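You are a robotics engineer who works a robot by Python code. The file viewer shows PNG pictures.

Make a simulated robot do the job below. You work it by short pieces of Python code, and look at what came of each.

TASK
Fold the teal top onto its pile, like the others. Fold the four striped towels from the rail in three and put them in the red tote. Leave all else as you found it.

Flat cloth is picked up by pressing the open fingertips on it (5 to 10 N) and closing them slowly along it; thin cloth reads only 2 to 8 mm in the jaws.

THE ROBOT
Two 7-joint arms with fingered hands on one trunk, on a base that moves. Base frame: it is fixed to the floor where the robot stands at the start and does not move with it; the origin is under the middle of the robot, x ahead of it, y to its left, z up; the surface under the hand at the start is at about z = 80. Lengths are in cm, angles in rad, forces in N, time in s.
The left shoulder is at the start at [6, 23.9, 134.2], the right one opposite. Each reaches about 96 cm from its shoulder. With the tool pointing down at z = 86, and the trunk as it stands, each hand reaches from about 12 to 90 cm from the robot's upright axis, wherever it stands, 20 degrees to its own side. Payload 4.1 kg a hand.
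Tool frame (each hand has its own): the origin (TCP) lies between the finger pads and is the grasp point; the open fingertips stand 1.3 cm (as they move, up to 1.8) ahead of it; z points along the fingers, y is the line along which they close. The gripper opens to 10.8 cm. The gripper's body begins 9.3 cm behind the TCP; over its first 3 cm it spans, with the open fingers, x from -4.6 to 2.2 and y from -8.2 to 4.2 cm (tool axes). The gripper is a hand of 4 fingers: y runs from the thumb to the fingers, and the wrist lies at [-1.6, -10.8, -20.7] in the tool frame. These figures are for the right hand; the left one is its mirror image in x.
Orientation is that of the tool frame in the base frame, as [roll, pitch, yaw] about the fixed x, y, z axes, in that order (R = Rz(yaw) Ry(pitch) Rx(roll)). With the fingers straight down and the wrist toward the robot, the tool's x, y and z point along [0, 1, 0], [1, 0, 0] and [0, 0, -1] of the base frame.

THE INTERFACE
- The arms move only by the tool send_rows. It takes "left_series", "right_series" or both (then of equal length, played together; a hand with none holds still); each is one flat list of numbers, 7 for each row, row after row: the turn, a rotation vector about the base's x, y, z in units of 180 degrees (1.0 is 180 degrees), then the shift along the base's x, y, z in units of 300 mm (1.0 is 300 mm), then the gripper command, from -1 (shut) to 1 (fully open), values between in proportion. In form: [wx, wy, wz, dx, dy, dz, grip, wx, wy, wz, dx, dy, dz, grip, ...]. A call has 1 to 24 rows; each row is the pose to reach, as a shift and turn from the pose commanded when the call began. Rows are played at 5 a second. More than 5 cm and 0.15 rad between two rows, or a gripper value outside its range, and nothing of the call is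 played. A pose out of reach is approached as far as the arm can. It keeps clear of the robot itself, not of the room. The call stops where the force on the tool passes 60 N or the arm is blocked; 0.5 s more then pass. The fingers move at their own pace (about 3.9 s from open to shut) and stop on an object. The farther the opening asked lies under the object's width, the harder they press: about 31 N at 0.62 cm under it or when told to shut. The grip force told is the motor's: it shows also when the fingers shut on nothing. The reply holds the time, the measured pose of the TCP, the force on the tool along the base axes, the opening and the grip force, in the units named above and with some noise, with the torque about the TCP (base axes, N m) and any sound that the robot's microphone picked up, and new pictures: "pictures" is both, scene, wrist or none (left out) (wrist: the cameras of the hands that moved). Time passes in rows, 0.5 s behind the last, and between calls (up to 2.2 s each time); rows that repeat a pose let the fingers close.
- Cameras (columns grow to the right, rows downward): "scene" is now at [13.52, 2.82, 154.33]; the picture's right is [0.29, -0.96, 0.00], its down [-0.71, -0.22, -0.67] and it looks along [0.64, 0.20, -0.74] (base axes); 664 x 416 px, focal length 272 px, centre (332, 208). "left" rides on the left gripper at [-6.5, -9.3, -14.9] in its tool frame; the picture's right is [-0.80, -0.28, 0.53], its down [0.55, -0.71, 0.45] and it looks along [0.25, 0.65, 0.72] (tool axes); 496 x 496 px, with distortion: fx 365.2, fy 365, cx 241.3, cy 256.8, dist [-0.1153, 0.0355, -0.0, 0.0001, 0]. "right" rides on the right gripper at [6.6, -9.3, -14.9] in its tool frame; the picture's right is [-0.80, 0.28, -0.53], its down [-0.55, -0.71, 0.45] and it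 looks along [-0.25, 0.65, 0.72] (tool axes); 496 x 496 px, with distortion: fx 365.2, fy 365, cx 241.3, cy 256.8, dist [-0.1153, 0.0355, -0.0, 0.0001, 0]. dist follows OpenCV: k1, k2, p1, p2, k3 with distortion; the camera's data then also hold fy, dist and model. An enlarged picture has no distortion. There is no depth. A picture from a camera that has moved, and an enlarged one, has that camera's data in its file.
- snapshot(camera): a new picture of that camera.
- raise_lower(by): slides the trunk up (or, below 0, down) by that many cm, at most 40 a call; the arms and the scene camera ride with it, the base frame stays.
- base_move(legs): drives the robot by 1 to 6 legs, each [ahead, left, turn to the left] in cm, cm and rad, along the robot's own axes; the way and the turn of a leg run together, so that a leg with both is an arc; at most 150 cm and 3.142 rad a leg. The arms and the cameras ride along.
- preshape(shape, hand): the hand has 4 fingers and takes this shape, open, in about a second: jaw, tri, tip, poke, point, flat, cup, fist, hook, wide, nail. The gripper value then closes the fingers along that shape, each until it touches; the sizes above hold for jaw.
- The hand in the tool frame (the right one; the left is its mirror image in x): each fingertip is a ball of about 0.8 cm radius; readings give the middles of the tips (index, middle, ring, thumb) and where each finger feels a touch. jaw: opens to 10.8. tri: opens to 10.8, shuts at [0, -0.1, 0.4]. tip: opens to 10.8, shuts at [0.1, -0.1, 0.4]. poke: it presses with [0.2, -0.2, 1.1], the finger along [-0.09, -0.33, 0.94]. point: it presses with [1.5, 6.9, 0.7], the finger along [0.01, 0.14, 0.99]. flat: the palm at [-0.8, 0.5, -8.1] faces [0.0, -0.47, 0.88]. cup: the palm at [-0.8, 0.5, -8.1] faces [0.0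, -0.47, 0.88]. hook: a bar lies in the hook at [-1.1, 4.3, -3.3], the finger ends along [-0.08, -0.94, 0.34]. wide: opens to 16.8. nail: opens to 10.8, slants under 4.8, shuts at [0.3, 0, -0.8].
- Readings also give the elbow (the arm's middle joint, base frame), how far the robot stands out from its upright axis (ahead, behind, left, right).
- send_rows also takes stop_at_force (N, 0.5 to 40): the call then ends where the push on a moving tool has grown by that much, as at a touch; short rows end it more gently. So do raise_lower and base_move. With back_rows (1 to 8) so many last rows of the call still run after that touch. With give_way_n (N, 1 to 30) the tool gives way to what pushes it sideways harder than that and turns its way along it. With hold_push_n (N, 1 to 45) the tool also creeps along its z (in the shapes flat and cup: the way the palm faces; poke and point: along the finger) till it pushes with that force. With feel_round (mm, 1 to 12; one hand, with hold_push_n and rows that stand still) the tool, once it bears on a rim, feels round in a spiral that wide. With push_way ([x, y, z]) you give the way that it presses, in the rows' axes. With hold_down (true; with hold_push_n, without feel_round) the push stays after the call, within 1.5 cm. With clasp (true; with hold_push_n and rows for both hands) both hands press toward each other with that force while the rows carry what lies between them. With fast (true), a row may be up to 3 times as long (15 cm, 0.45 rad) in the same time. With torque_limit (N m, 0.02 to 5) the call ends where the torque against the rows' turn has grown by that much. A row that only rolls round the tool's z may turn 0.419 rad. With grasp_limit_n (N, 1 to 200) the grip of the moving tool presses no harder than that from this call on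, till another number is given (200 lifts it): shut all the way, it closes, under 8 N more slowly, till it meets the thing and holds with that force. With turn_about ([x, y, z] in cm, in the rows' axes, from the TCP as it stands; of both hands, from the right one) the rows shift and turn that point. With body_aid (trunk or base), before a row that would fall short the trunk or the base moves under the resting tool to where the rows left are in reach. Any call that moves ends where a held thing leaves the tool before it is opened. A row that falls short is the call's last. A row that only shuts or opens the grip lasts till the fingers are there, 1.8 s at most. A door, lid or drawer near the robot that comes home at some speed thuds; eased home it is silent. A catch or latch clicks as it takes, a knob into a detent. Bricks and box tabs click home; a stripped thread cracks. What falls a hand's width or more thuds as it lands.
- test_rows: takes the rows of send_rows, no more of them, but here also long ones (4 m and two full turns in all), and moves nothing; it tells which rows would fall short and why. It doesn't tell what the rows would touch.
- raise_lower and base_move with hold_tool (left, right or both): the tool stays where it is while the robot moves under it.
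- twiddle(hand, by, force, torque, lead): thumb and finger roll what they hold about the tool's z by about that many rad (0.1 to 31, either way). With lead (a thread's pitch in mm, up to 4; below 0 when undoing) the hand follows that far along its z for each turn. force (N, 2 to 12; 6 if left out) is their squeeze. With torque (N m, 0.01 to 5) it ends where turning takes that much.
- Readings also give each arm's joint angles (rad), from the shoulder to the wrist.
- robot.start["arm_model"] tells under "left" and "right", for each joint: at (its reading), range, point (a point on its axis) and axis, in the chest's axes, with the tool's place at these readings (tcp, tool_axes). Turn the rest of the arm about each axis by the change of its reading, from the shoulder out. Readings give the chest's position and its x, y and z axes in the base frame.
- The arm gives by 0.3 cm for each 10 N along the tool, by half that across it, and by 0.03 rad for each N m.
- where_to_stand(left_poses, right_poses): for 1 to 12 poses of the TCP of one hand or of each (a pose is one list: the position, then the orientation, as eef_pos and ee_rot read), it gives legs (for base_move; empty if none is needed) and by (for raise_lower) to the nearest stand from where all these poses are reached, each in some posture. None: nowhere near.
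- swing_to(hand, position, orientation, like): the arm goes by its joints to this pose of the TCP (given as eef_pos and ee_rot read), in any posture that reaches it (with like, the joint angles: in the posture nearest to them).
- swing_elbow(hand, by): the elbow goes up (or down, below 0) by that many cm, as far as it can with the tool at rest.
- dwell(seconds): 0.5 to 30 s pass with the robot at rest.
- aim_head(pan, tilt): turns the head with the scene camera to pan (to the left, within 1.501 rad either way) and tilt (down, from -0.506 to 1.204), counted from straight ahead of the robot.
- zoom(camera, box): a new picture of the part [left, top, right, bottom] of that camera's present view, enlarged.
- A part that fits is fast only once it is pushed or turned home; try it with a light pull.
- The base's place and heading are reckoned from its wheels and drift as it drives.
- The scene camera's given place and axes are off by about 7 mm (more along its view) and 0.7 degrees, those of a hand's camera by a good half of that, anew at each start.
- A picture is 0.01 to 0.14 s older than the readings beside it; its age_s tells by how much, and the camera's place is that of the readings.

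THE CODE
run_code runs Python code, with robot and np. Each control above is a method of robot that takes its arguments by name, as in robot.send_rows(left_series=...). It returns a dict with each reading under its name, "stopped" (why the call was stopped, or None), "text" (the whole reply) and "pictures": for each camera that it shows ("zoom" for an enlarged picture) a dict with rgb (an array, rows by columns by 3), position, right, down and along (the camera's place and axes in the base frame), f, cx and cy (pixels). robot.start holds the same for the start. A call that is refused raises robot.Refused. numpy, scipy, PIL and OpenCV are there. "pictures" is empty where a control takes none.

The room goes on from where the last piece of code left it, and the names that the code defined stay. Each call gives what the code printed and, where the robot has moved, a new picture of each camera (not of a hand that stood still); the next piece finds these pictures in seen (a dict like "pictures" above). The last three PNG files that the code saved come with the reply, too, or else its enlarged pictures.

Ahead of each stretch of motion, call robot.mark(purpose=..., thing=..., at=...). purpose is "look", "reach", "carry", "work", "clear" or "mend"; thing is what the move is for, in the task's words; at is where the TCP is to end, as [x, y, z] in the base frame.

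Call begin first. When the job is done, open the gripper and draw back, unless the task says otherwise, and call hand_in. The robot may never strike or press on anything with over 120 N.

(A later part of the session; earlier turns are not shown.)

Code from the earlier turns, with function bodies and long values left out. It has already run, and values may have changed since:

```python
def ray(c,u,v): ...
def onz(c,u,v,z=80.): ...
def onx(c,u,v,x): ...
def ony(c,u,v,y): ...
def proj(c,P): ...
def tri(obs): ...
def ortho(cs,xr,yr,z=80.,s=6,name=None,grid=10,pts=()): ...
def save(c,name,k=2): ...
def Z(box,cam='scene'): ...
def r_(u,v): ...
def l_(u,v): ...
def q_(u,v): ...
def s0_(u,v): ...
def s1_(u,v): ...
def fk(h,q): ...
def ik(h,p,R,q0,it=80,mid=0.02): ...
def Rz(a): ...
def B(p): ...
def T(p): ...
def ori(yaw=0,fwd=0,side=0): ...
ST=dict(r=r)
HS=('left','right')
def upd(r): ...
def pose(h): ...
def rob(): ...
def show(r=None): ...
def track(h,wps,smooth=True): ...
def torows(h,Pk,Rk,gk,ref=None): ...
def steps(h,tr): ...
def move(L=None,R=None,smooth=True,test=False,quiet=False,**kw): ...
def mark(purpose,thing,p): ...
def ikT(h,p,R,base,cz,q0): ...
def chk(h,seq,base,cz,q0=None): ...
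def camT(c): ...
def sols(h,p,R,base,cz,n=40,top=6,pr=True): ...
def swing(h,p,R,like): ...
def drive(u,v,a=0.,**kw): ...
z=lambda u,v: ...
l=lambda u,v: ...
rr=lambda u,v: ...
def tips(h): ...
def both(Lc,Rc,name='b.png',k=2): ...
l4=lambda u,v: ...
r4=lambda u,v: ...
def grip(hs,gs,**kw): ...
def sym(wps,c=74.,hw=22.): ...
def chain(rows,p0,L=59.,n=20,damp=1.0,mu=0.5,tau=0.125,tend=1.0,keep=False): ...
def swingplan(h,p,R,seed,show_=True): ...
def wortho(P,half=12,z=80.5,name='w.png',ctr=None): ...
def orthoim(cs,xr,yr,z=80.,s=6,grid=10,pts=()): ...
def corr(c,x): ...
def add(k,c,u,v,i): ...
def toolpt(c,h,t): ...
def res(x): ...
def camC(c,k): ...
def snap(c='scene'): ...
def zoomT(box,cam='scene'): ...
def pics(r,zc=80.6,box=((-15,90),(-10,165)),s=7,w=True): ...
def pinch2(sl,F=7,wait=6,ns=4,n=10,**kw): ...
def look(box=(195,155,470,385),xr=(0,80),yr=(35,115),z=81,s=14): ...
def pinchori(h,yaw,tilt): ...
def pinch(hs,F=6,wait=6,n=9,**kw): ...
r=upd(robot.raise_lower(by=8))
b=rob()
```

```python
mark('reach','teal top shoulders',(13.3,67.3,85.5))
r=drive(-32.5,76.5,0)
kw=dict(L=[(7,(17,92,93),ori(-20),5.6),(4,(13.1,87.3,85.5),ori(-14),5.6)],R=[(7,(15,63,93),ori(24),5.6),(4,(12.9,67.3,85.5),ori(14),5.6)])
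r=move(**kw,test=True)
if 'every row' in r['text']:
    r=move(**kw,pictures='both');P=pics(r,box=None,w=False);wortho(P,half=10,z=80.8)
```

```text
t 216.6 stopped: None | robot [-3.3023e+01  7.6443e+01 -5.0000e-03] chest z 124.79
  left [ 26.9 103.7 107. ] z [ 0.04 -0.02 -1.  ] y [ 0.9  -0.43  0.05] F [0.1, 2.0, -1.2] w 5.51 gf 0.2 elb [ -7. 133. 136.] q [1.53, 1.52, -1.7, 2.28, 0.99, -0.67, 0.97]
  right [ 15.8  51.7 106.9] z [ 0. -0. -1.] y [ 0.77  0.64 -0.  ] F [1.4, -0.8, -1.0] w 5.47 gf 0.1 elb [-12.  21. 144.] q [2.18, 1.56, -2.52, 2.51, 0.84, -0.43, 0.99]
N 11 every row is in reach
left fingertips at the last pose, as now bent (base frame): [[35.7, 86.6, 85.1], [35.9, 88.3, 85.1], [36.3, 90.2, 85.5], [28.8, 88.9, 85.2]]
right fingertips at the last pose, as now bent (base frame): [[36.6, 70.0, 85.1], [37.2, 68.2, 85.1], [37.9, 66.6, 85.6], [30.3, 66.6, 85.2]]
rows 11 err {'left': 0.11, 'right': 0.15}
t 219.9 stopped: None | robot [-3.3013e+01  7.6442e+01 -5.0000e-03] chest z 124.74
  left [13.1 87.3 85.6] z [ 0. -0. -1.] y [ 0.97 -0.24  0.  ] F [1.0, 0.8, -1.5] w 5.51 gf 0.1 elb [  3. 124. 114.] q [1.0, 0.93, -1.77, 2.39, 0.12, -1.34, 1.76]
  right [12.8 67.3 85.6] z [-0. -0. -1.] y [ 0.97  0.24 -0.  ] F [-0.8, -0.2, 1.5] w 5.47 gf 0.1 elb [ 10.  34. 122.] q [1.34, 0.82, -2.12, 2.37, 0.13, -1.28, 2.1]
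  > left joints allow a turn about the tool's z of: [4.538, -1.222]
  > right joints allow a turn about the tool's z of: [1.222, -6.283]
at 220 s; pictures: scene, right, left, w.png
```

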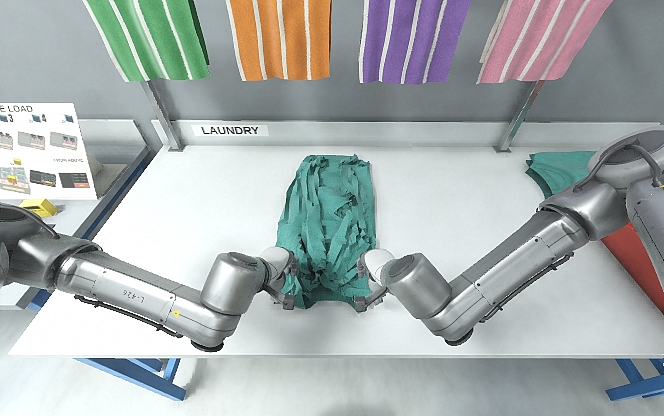

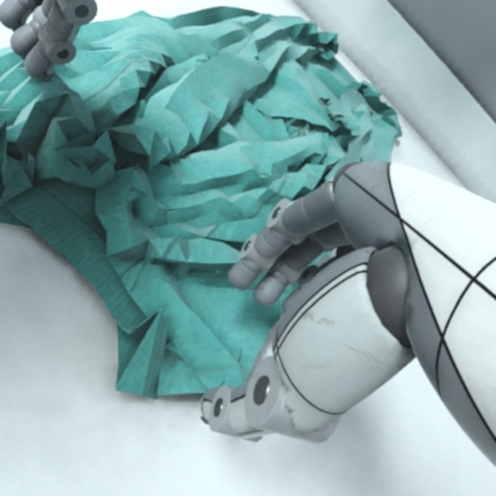

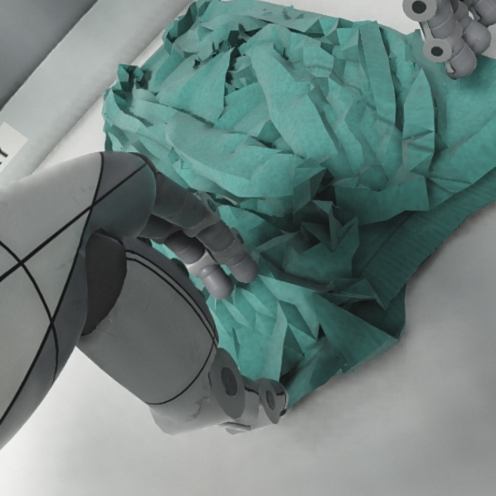

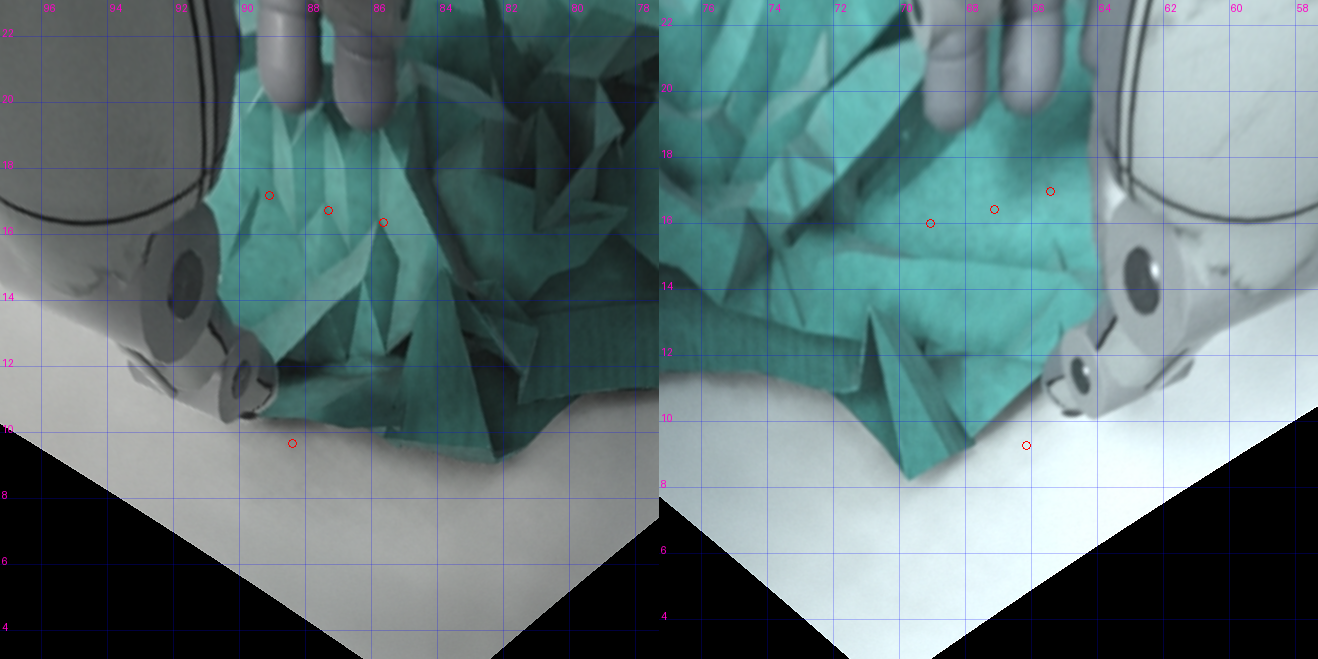

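```python
r=move(L=[(2,(13.2,87.4,83),None,None)],R=[(2,(13.2,67.3,83),None,None)],quiet=True)
r=pinch(HS,F=7,wait=7,n=11);print(ST['r']['left_fingertips'],ST['r']['right_fingertips'])
if not r['stopped']:
    mark('work','teal top',(30,67,103))
    r=move(L=[(4,(15.5,87.4,89),ori(-14,6),None),(7,(29,87.2,103),ori(-12,28),None)],R=[(4,(15.5,67.3,89),ori(14,6),None),(7,(29,67.1,103),ori(12,28),None)],pictures='both');P=pics(r,box=None);Za=look(box=(200,130,470,340))
```

```text
t 228.2 stopped: None | robot [-3.3013e+01  7.6442e+01 -5.0000e-03] chest z 124.8
  left [13.2 87.3 81.5] z [ 0.01 -0.   -1.  ] y [ 0.97 -0.24  0.01] F [0.6, -0.7, 9.5] w 0.78 gf 31.0 elb [  2. 124. 112.] q [0.93, 0.9, -1.78, 2.29, 0.04, -1.29, 1.76]
  right [13.2 67.4 81.6] z [ 0.  0. -1.] y [0.97 0.24 0.01] F [2.6, -1.1, 9.2] w 0.46 gf 31.2 elb [  9.  34. 119.] q [1.26, 0.78, -2.13, 2.26, 0.06, -1.24, 2.11]
  > left_mean force: [1.41, 1.87, 5.66]
  > right_mean force: [0.71, -0.29, 5.54]
  > left joints allow a turn about the tool's z of: [4.887, -0.873]
  > right joints allow a turn about the tool's z of: [1.222, -6.283]
[[-1.1, 1.22, 0.42], [1.02, 1.28, 0.35], [2.72, 0.77, 0.06], [-0.2, -0.37, 0.08]] [[0.77, 1.08, 0.4], [-0.97, 1.05, 0.35], [-2.66, 0.67, 0.08], [0.18, -0.37, 0.04]]
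rows 11 err {'left': 0.43, 'right': 0.45}
t 231.1 stopped: None | robot [-3.3013e+01  7.6442e+01 -5.0000e-03] chest z 124.83
  left [ 29.   87.3 102.6] z [ 0.46 -0.1  -0.89] y [ 0.87 -0.19  0.46] F [-1.5, 1.3, -1.2] w 0.09 gf 30.6 elb [  4. 126. 121.] q [1.15, 1.03, -1.56, 2.29, -0.03, -1.24, 1.75]
  right [ 29.   67.  102.6] z [ 0.45  0.09 -0.89] y [0.87 0.18 0.46] F [0.9, -0.3, -1.6] w 0.26 gf 31.3 elb [  8.  31. 130.] q [1.51, 0.98, -1.97, 2.27, -0.04, -1.24, 2.08]
  > left joints allow a turn about the tool's z of: [4.712, -1.222]
  > right joints allow a turn about the tool's z of: [1.222, -6.109]
at 232 s; pictures: scene, right, left, b.png, a.png, o.png
```

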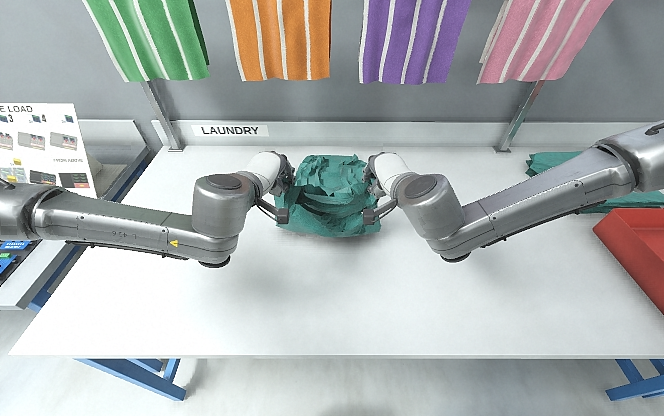

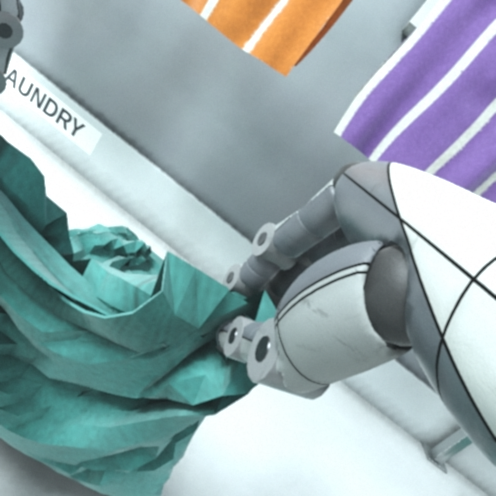

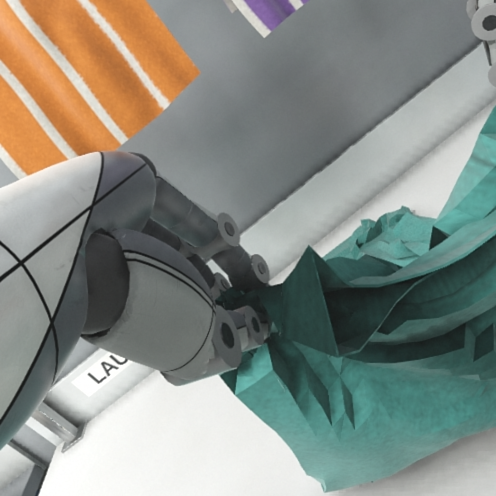

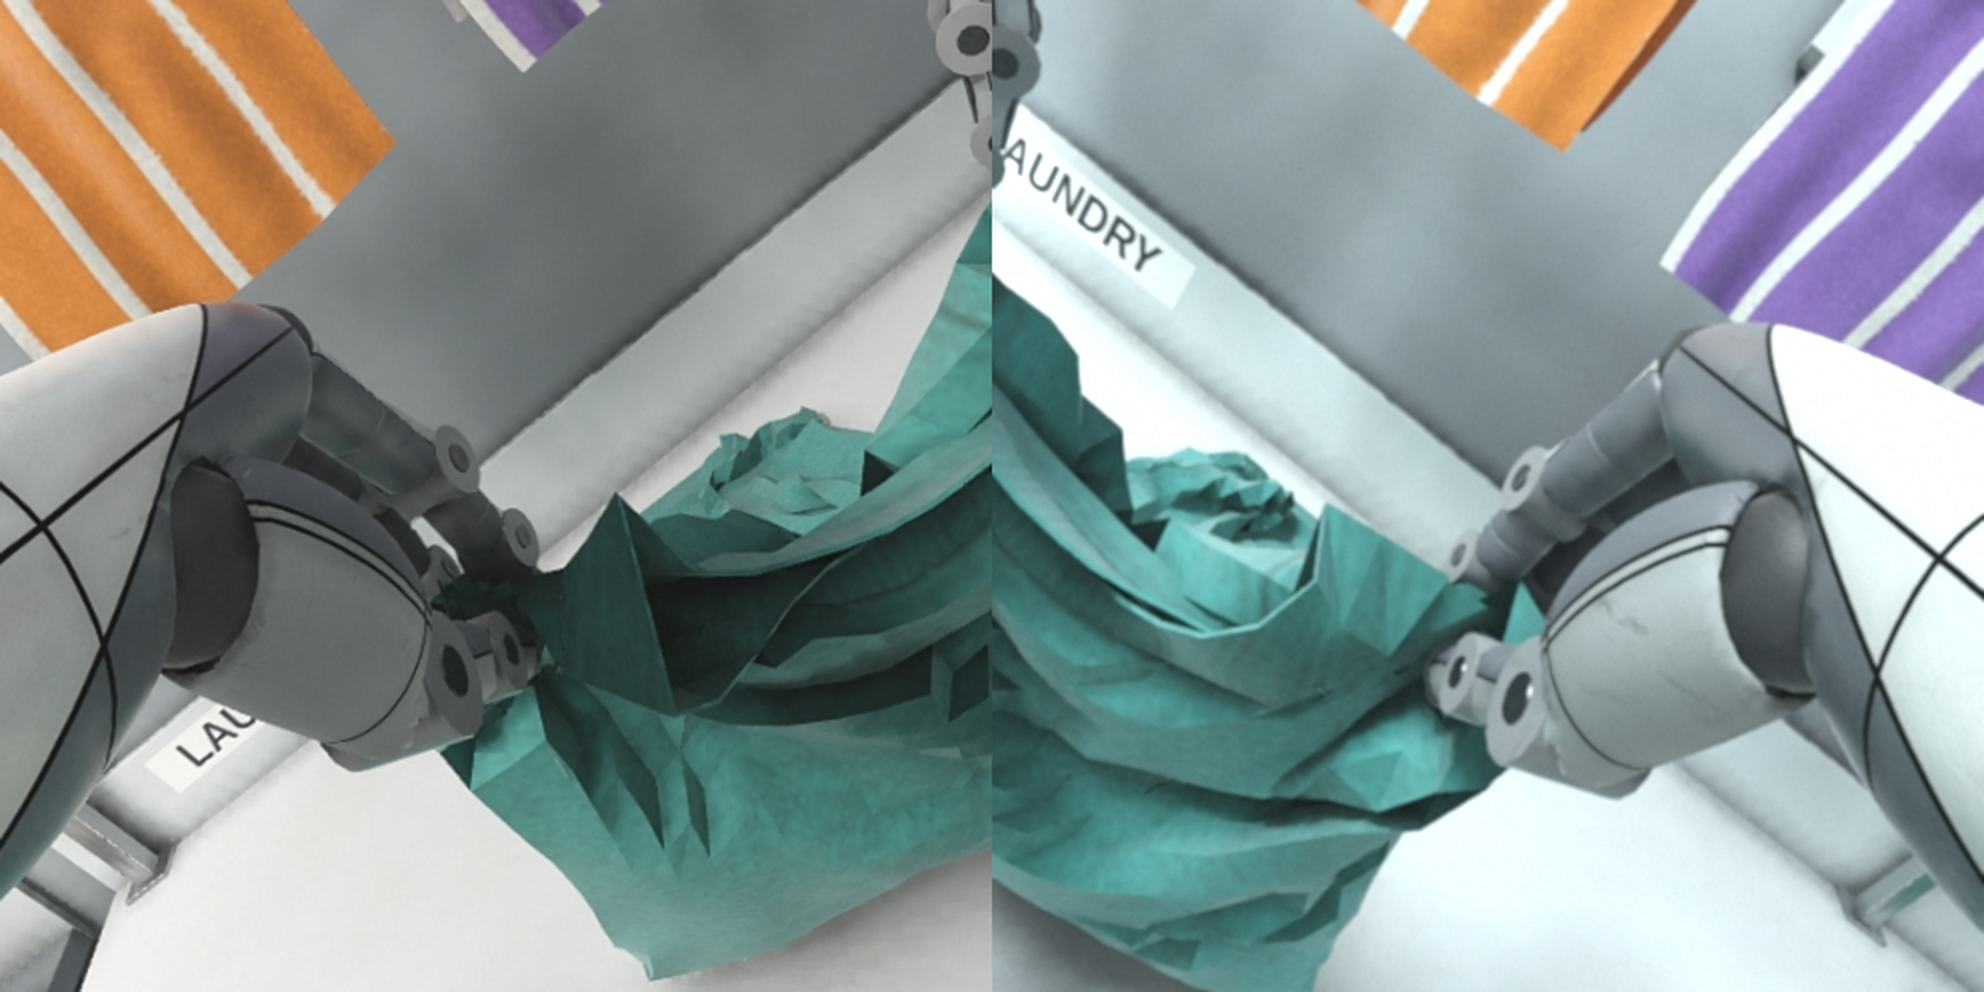

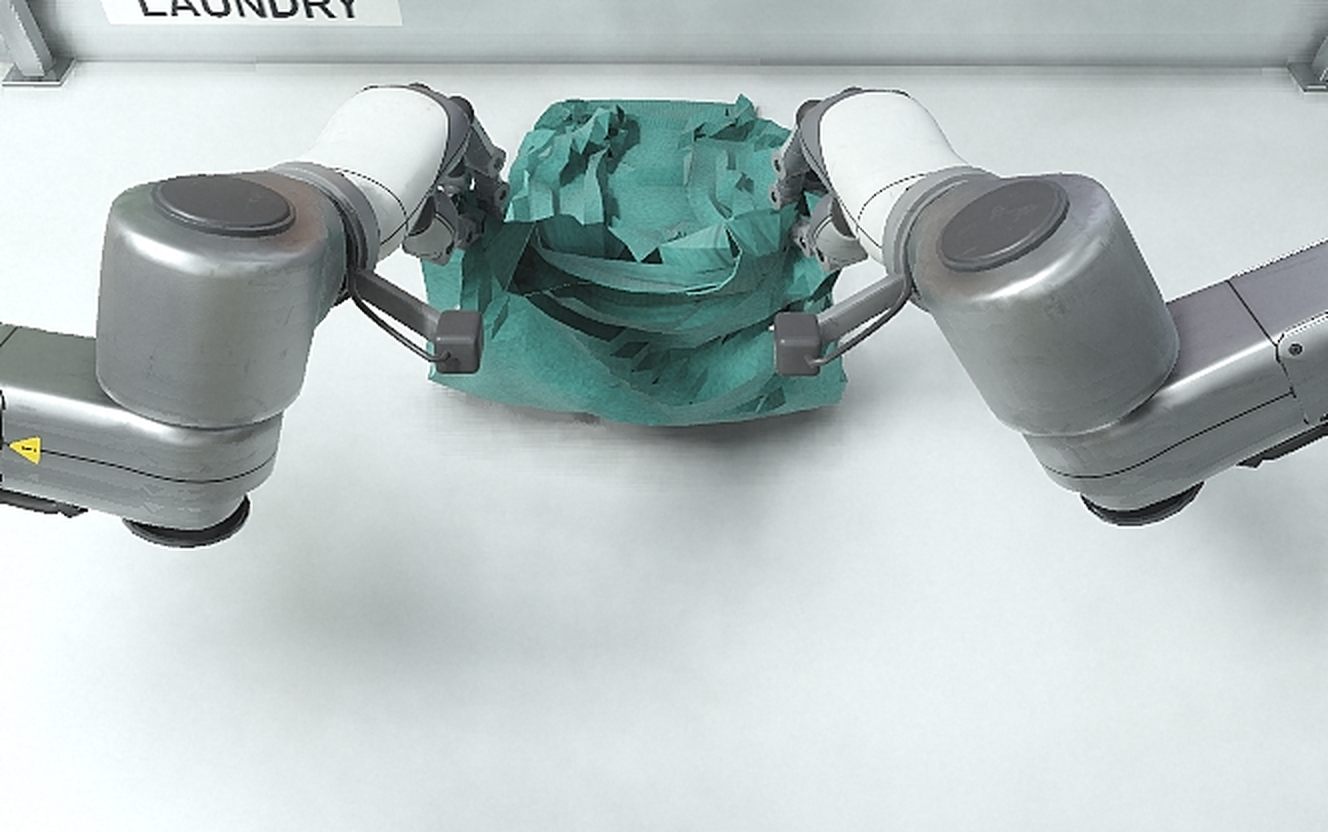

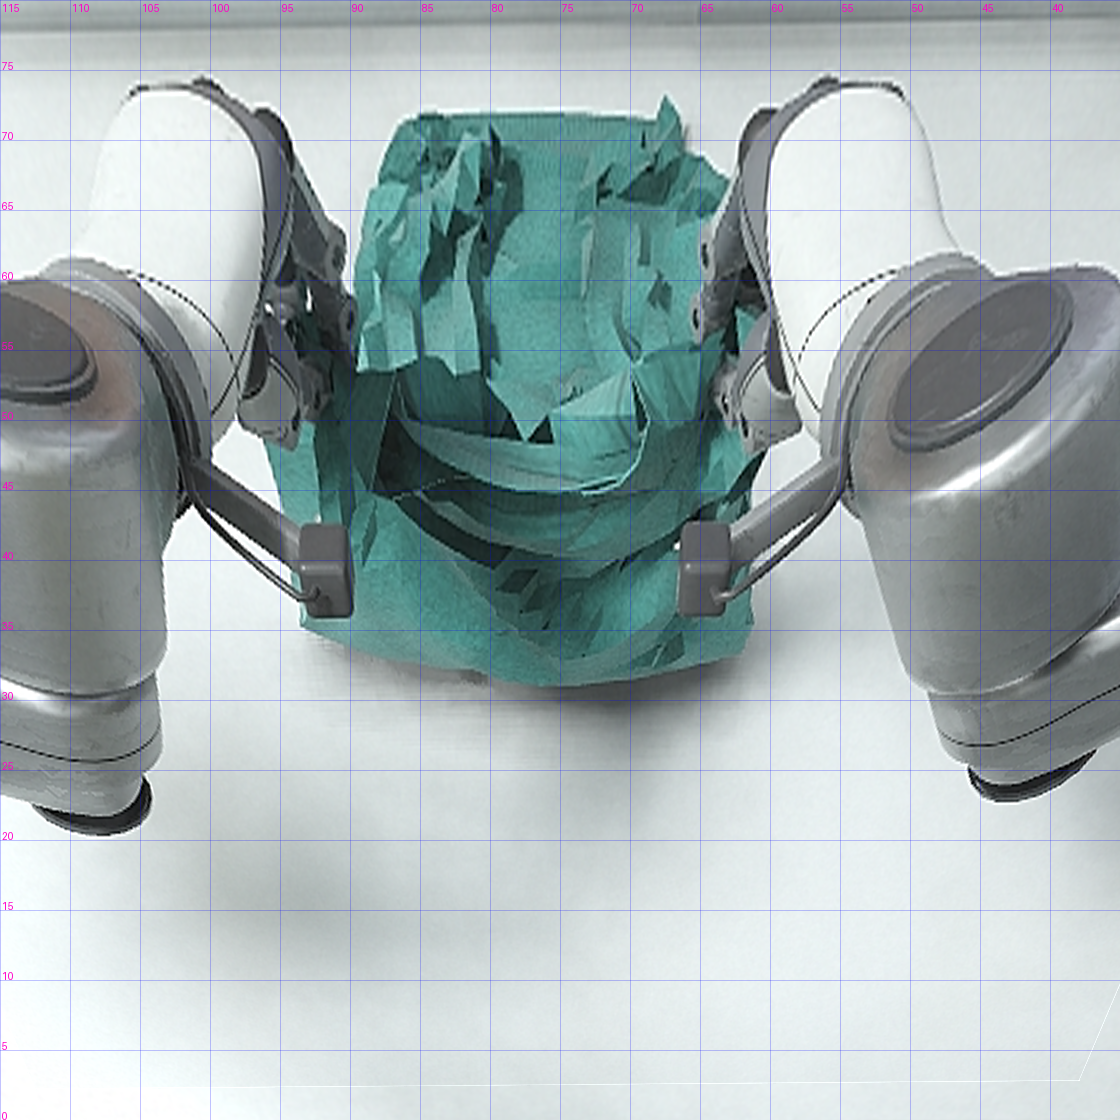

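```python
mark('work','teal top',(69,65.3,87.5))
r=drive(-21.5,76.4,0)
kw=dict(L=[(4,(49,87.9,103),ori(-10,33),None),(5,(61,87.6,96),ori(-8,37),None),(5,(69,87.4,88.5),ori(-8,40),None)],R=[(4,(49,65.8,103),ori(10,33),None),(5,(61,65.4,96),ori(8,37),None),(5,(69,65.2,88.5),ori(8,40),None)])
r=move(**kw,test=True)
if 'every row' in r['text']:
    r=move(**kw,pictures='both');P=pics(r,box=None);Za=look(box=(240,140,430,290),z=84)
```

```text
t 233.8 stopped: None | robot [-2.1585e+01  7.6447e+01  3.0000e-03] chest z 124.84
  left [ 40.2  87.8 102.6] z [ 0.46 -0.09 -0.88] y [ 0.87 -0.18  0.47] F [0.3, 2.5, -1.5] w 0.09 gf 31.2 elb [ 15. 126. 121.] q [1.15, 1.03, -1.56, 2.29, -0.04, -1.24, 1.76]
  right [ 40.3  67.5 102.6] z [ 0.45  0.1  -0.89] y [0.86 0.19 0.46] F [0.6, 0.4, -0.4] w 0.2 gf 31.0 elb [ 19.  31. 130.] q [1.51, 0.98, -1.97, 2.27, -0.04, -1.24, 2.08]
N 14 every row is in reach
left fingertips at the last pose, as now bent (base frame): [[89.1, 91.3, 88.8], [89.2, 93.6, 88.8], [88.5, 95.3, 88.7], [88.0, 92.5, 88.3]]
right fingertips at the last pose, as now bent (base frame): [[90.7, 71.9, 88.8], [91.0, 69.8, 88.8], [90.8, 68.0, 88.7], [89.6, 70.7, 88.2]]
rows 14 err {'left': 0.03, 'right': 0.05}
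t 237.9 stopped: None | robot [-2.1595e+01  7.6448e+01  3.0000e-03] chest z 124.87
  left [69.  87.4 88.5] z [ 0.63 -0.09 -0.77] y [ 0.76 -0.11  0.64] F [0.7, 0.6, -2.7] w 0.09 gf 31.1 elb [ 20. 109. 108.] q [1.03, 0.46, -1.39, 0.8, -0.7, -0.46, 2.22]
  right [69.  65.2 88.4] z [ 0.63  0.09 -0.77] y [0.76 0.11 0.64] F [2.1, 0.3, -0.4] w 0.15 gf 30.9 elb [ 23.  44. 114.] q [1.19, 0.51, -1.8, 0.83, -0.56, -0.55, 2.52]
  > left joints allow a turn about the tool's z of: [0.175, -1.396]
  > right joints allow a turn about the tool's z of: [1.571, -0.175]
at 238 s; pictures: scene, right, left, b.png, a.png, o.png
```

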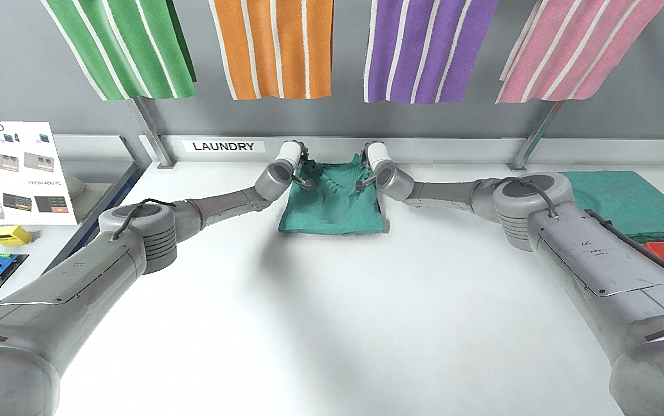

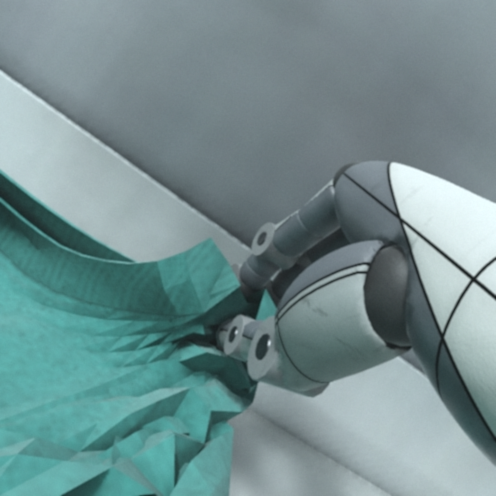

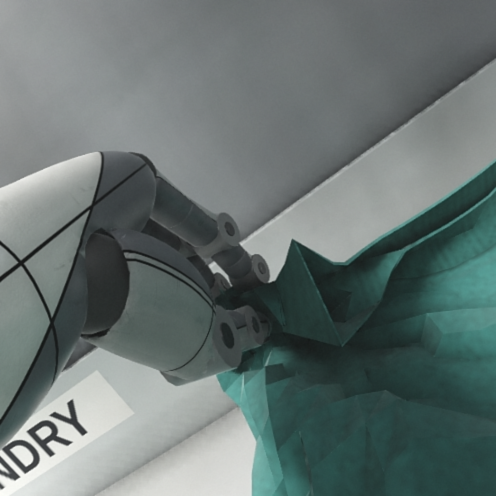

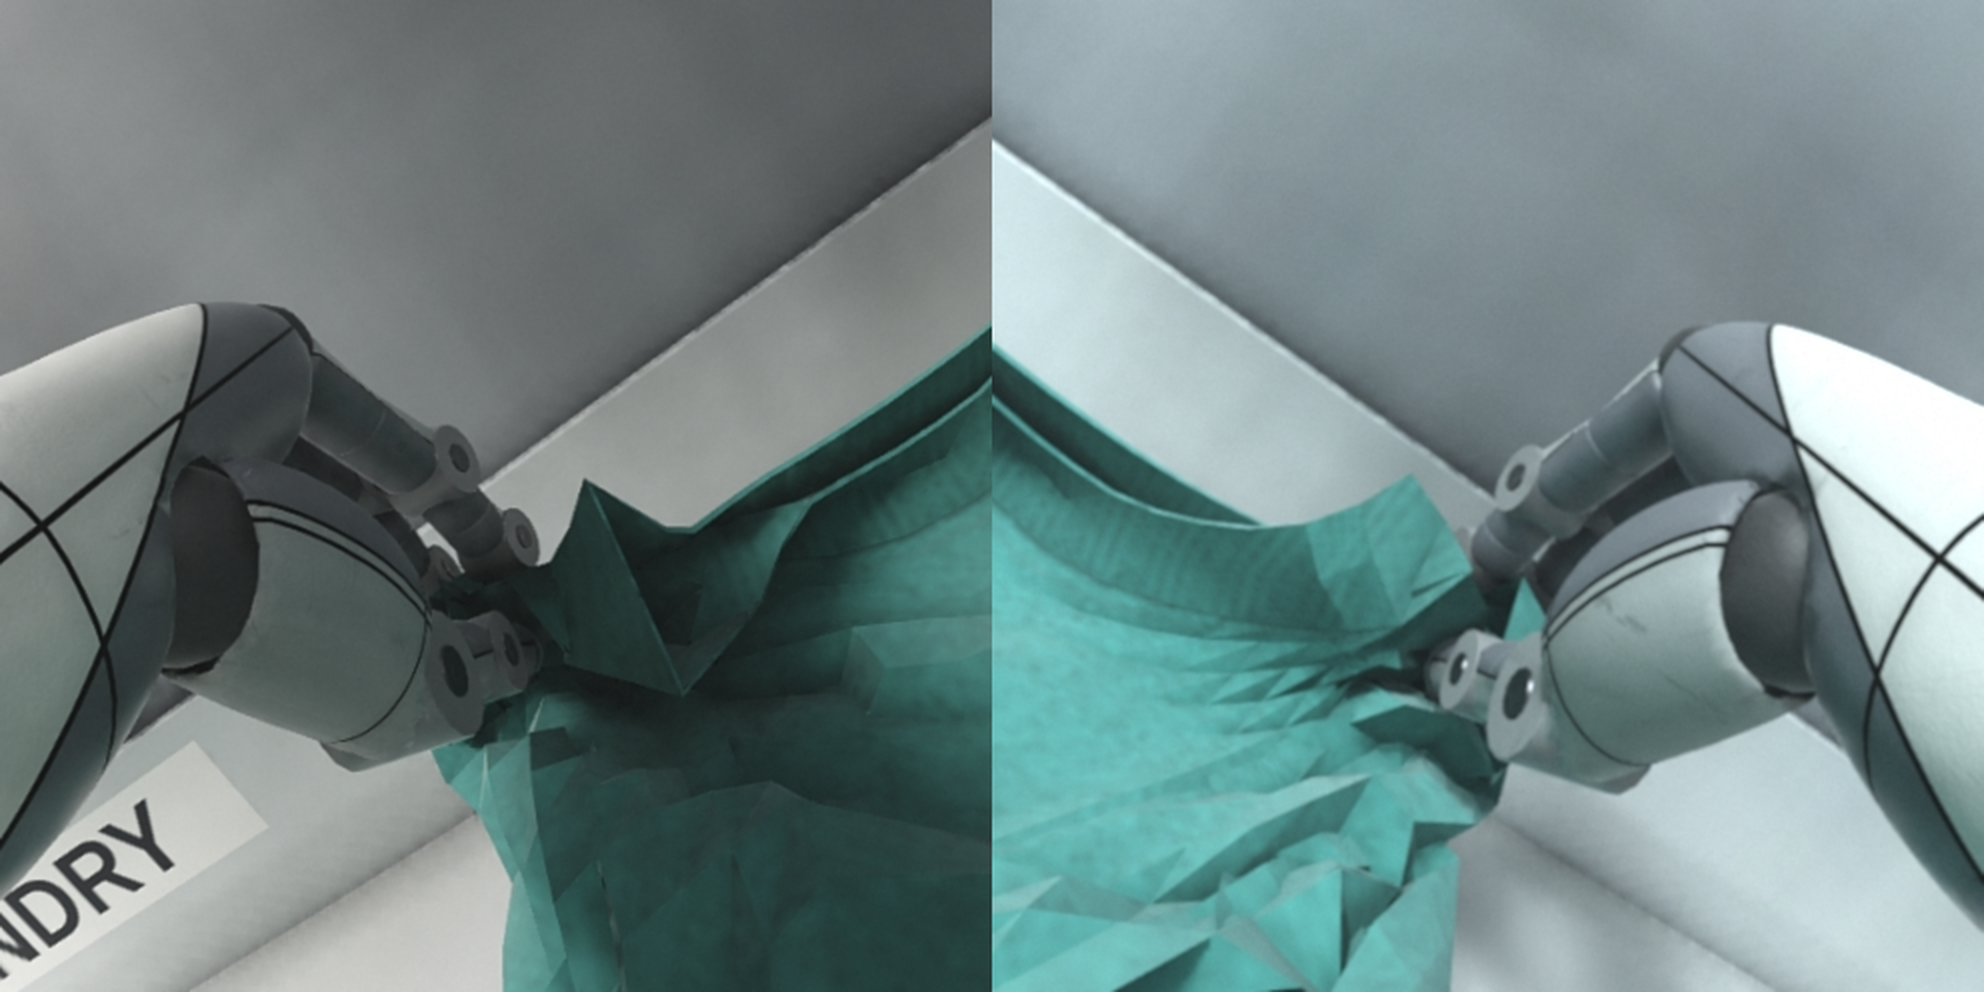

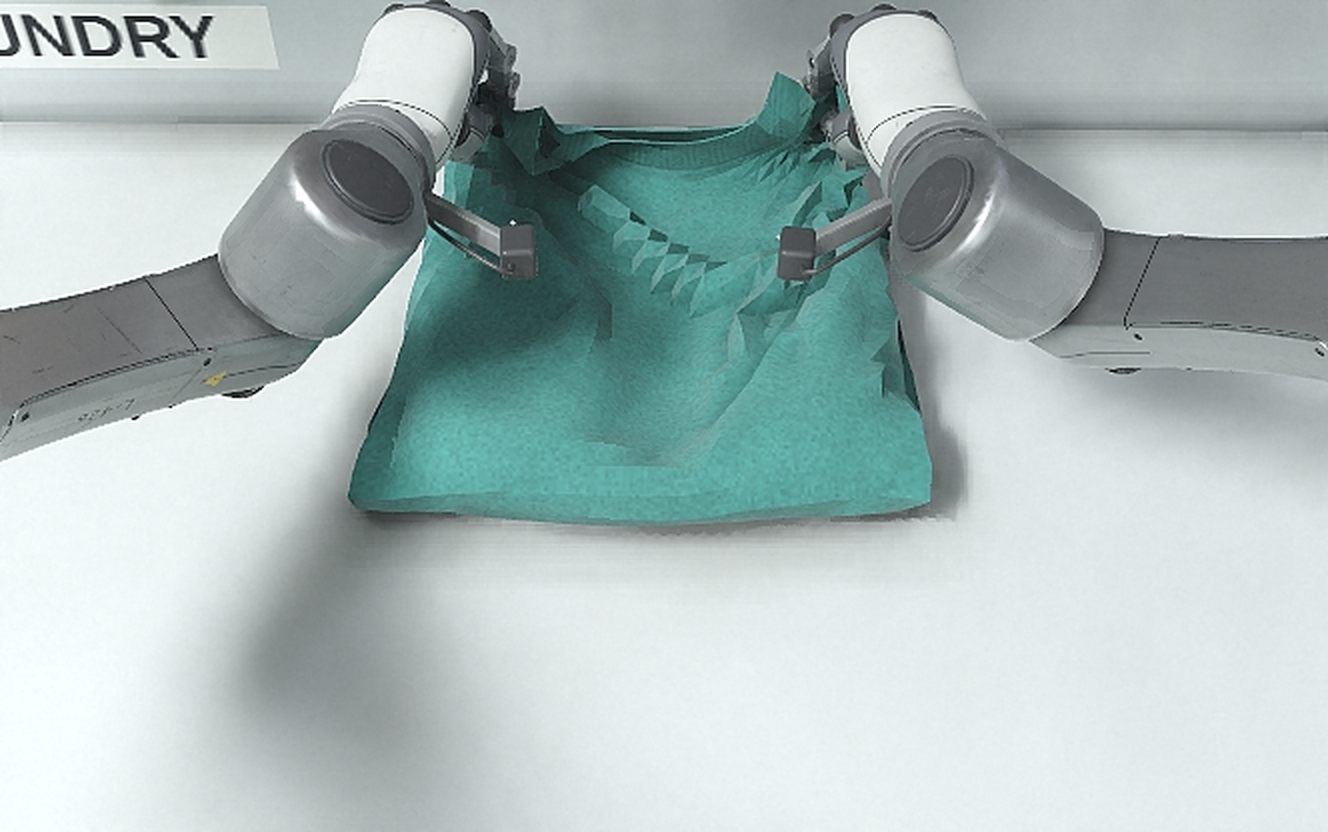

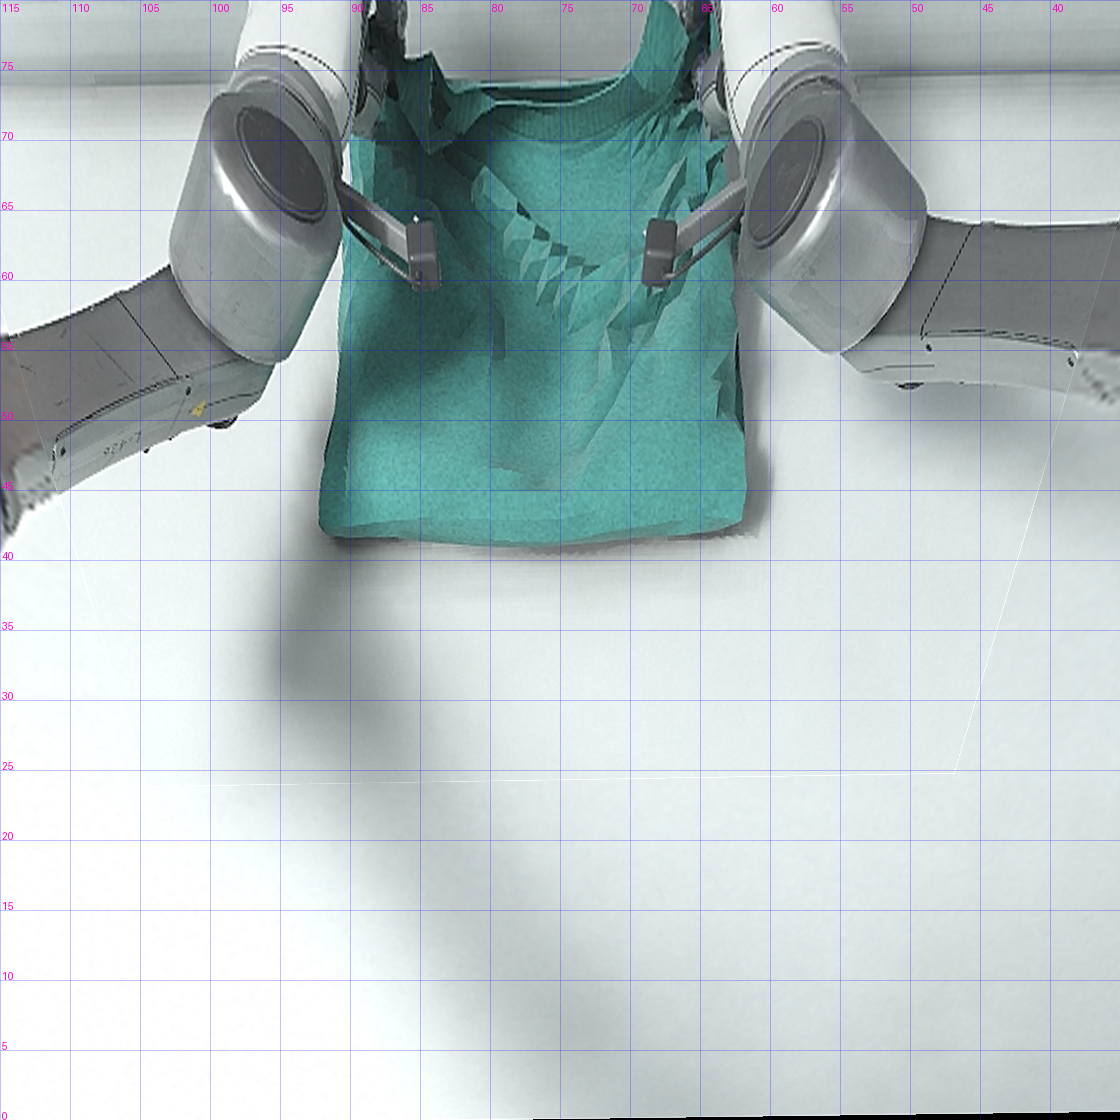

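```python
kw=dict(L=[(3,(69,87.6,85.6),ori(-8,33),None),(4,(70.6,87.8,85.4),ori(-8,35),3.6),(3,(73,88.2,85.8),ori(-8,40),3.8),(3,(72,90,91),ori(-8,40),5.6),(9,(40,100,97),ori(-10,10),5.6)],
        R=[(3,(69,65,85.6),ori(8,33),None),(4,(70.6,64.8,85.4),ori(8,35),3.6),(3,(73,64.4,85.8),ori(8,40),3.8),(3,(72,62.5,91),ori(8,40),5.6),(9,(40,52,97),ori(10,10),5.6)])
r=move(**kw,test=True)
if 'every row' in r['text']:
    mark('clear','teal top',(40,52,97))
    r=move(**kw,pictures='both');P=pics(r,box=None);Za=look(box=(255,140,415,250),z=84,xr=(35,82),yr=(52,102),s=20)
```

```text
N 23 left hand would fall short: row 9, 10 (row 9: joint 7 at its end (1 is at the shoulder); short by 0.5 cm and 0.017 rad; another posture of the arm reaches the last pose; with body_aid the robot looks for a place from which the rows are in reach)
right hand would fall short: row 10 (row 10: joint 7 at its end (1 is at the shoulder); short by 0.8 cm and 0.017 rad; another posture of the arm reaches the last pose; with body_aid the robot looks for a place from which the rows are in reach)
left fingertips at the last pose, as now bent (base frame): [[59.1, 101.5, 96.7], [59.3, 103.8, 96.7], [58.7, 105.6, 97.1], [58.0, 102.7, 96.9]]
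right fingertips at the last pose, as now bent (base frame): [[62.8, 56.4, 96.7], [63.3, 54.4, 96.9], [62.9, 52.5, 97.0], [61.7, 55.2, 96.9]]
at 238 s; pictures: scene
```

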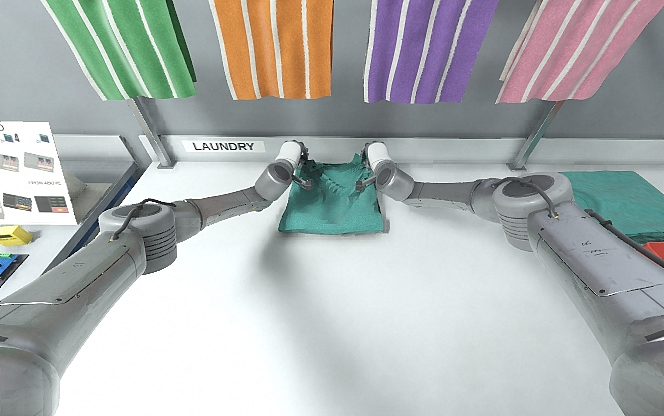

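```python
mark('work','teal top',(69,65,85.5))
r=upd(robot.raise_lower(by=-3))
kw=dict(L=[(4,(70.3,87.8,85.3),ori(-8,34),3.6),(3,(72,88.2,85.8),ori(-8,32),3.8),(3,(70,90,91),ori(-8,30),5.6),(9,(40,100,97),ori(-10,10),5.6)],
        R=[(4,(70.3,64.8,85.3),ori(8,34),3.6),(3,(72,64.4,85.8),ori(8,32),3.8),(3,(70,62.5,91),ori(8,30),5.6),(9,(40,52,97),ori(10,10),5.6)])
r=move(**kw,test=True)
if 'every row' in r['text']:
    mark('clear','teal top',(40,52,97))
    r=move(**kw,pictures='both');P=pics(r,box=None);Za=look(box=(255,140,415,250),z=84,xr=(35,82),yr=(52,102),s=20)
```

```text
N 19 every row is in reach
left fingertips at the last pose, as now bent (base frame): [[59.2, 101.5, 96.6], [59.4, 103.8, 96.6], [58.8, 105.6, 97.0], [58.0, 102.7, 96.8]]
right fingertips at the last pose, as now bent (base frame): [[62.9, 56.5, 96.6], [63.4, 54.4, 96.8], [63.0, 52.6, 96.9], [61.8, 55.2, 96.8]]
rows 19 err {'left': 0.07, 'right': 0.05}
t 244.0 stopped: None | robot [-2.1605e+01  7.6449e+01  3.0000e-03] chest z 121.88
  left [40.  99.9 97. ] z [ 0.18 -0.03 -0.98] y [ 0.97 -0.17  0.18] F [0.2, 0.1, -0.5] w 5.37 gf 0.1 elb [ 10. 130. 130.] q [1.48, 1.32, -1.94, 2.24, 0.29, -0.84, 1.76]
  right [39.9 52.  97. ] z [ 0.17  0.03 -0.98] y [0.97 0.17 0.18] F [0.4, -0.1, -0.4] w 5.37 gf 0.1 elb [ 10.  23. 133.] q [1.65, 1.32, -2.16, 2.23, 0.2, -0.76, 1.9]
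  > left joints allow a turn about the tool's z of: [6.283, -1.745]
  > right joints allow a turn about the tool's z of: [1.571, -6.283]
at 244 s; pictures: scene, right, left, b.png, a.png, o.png
```

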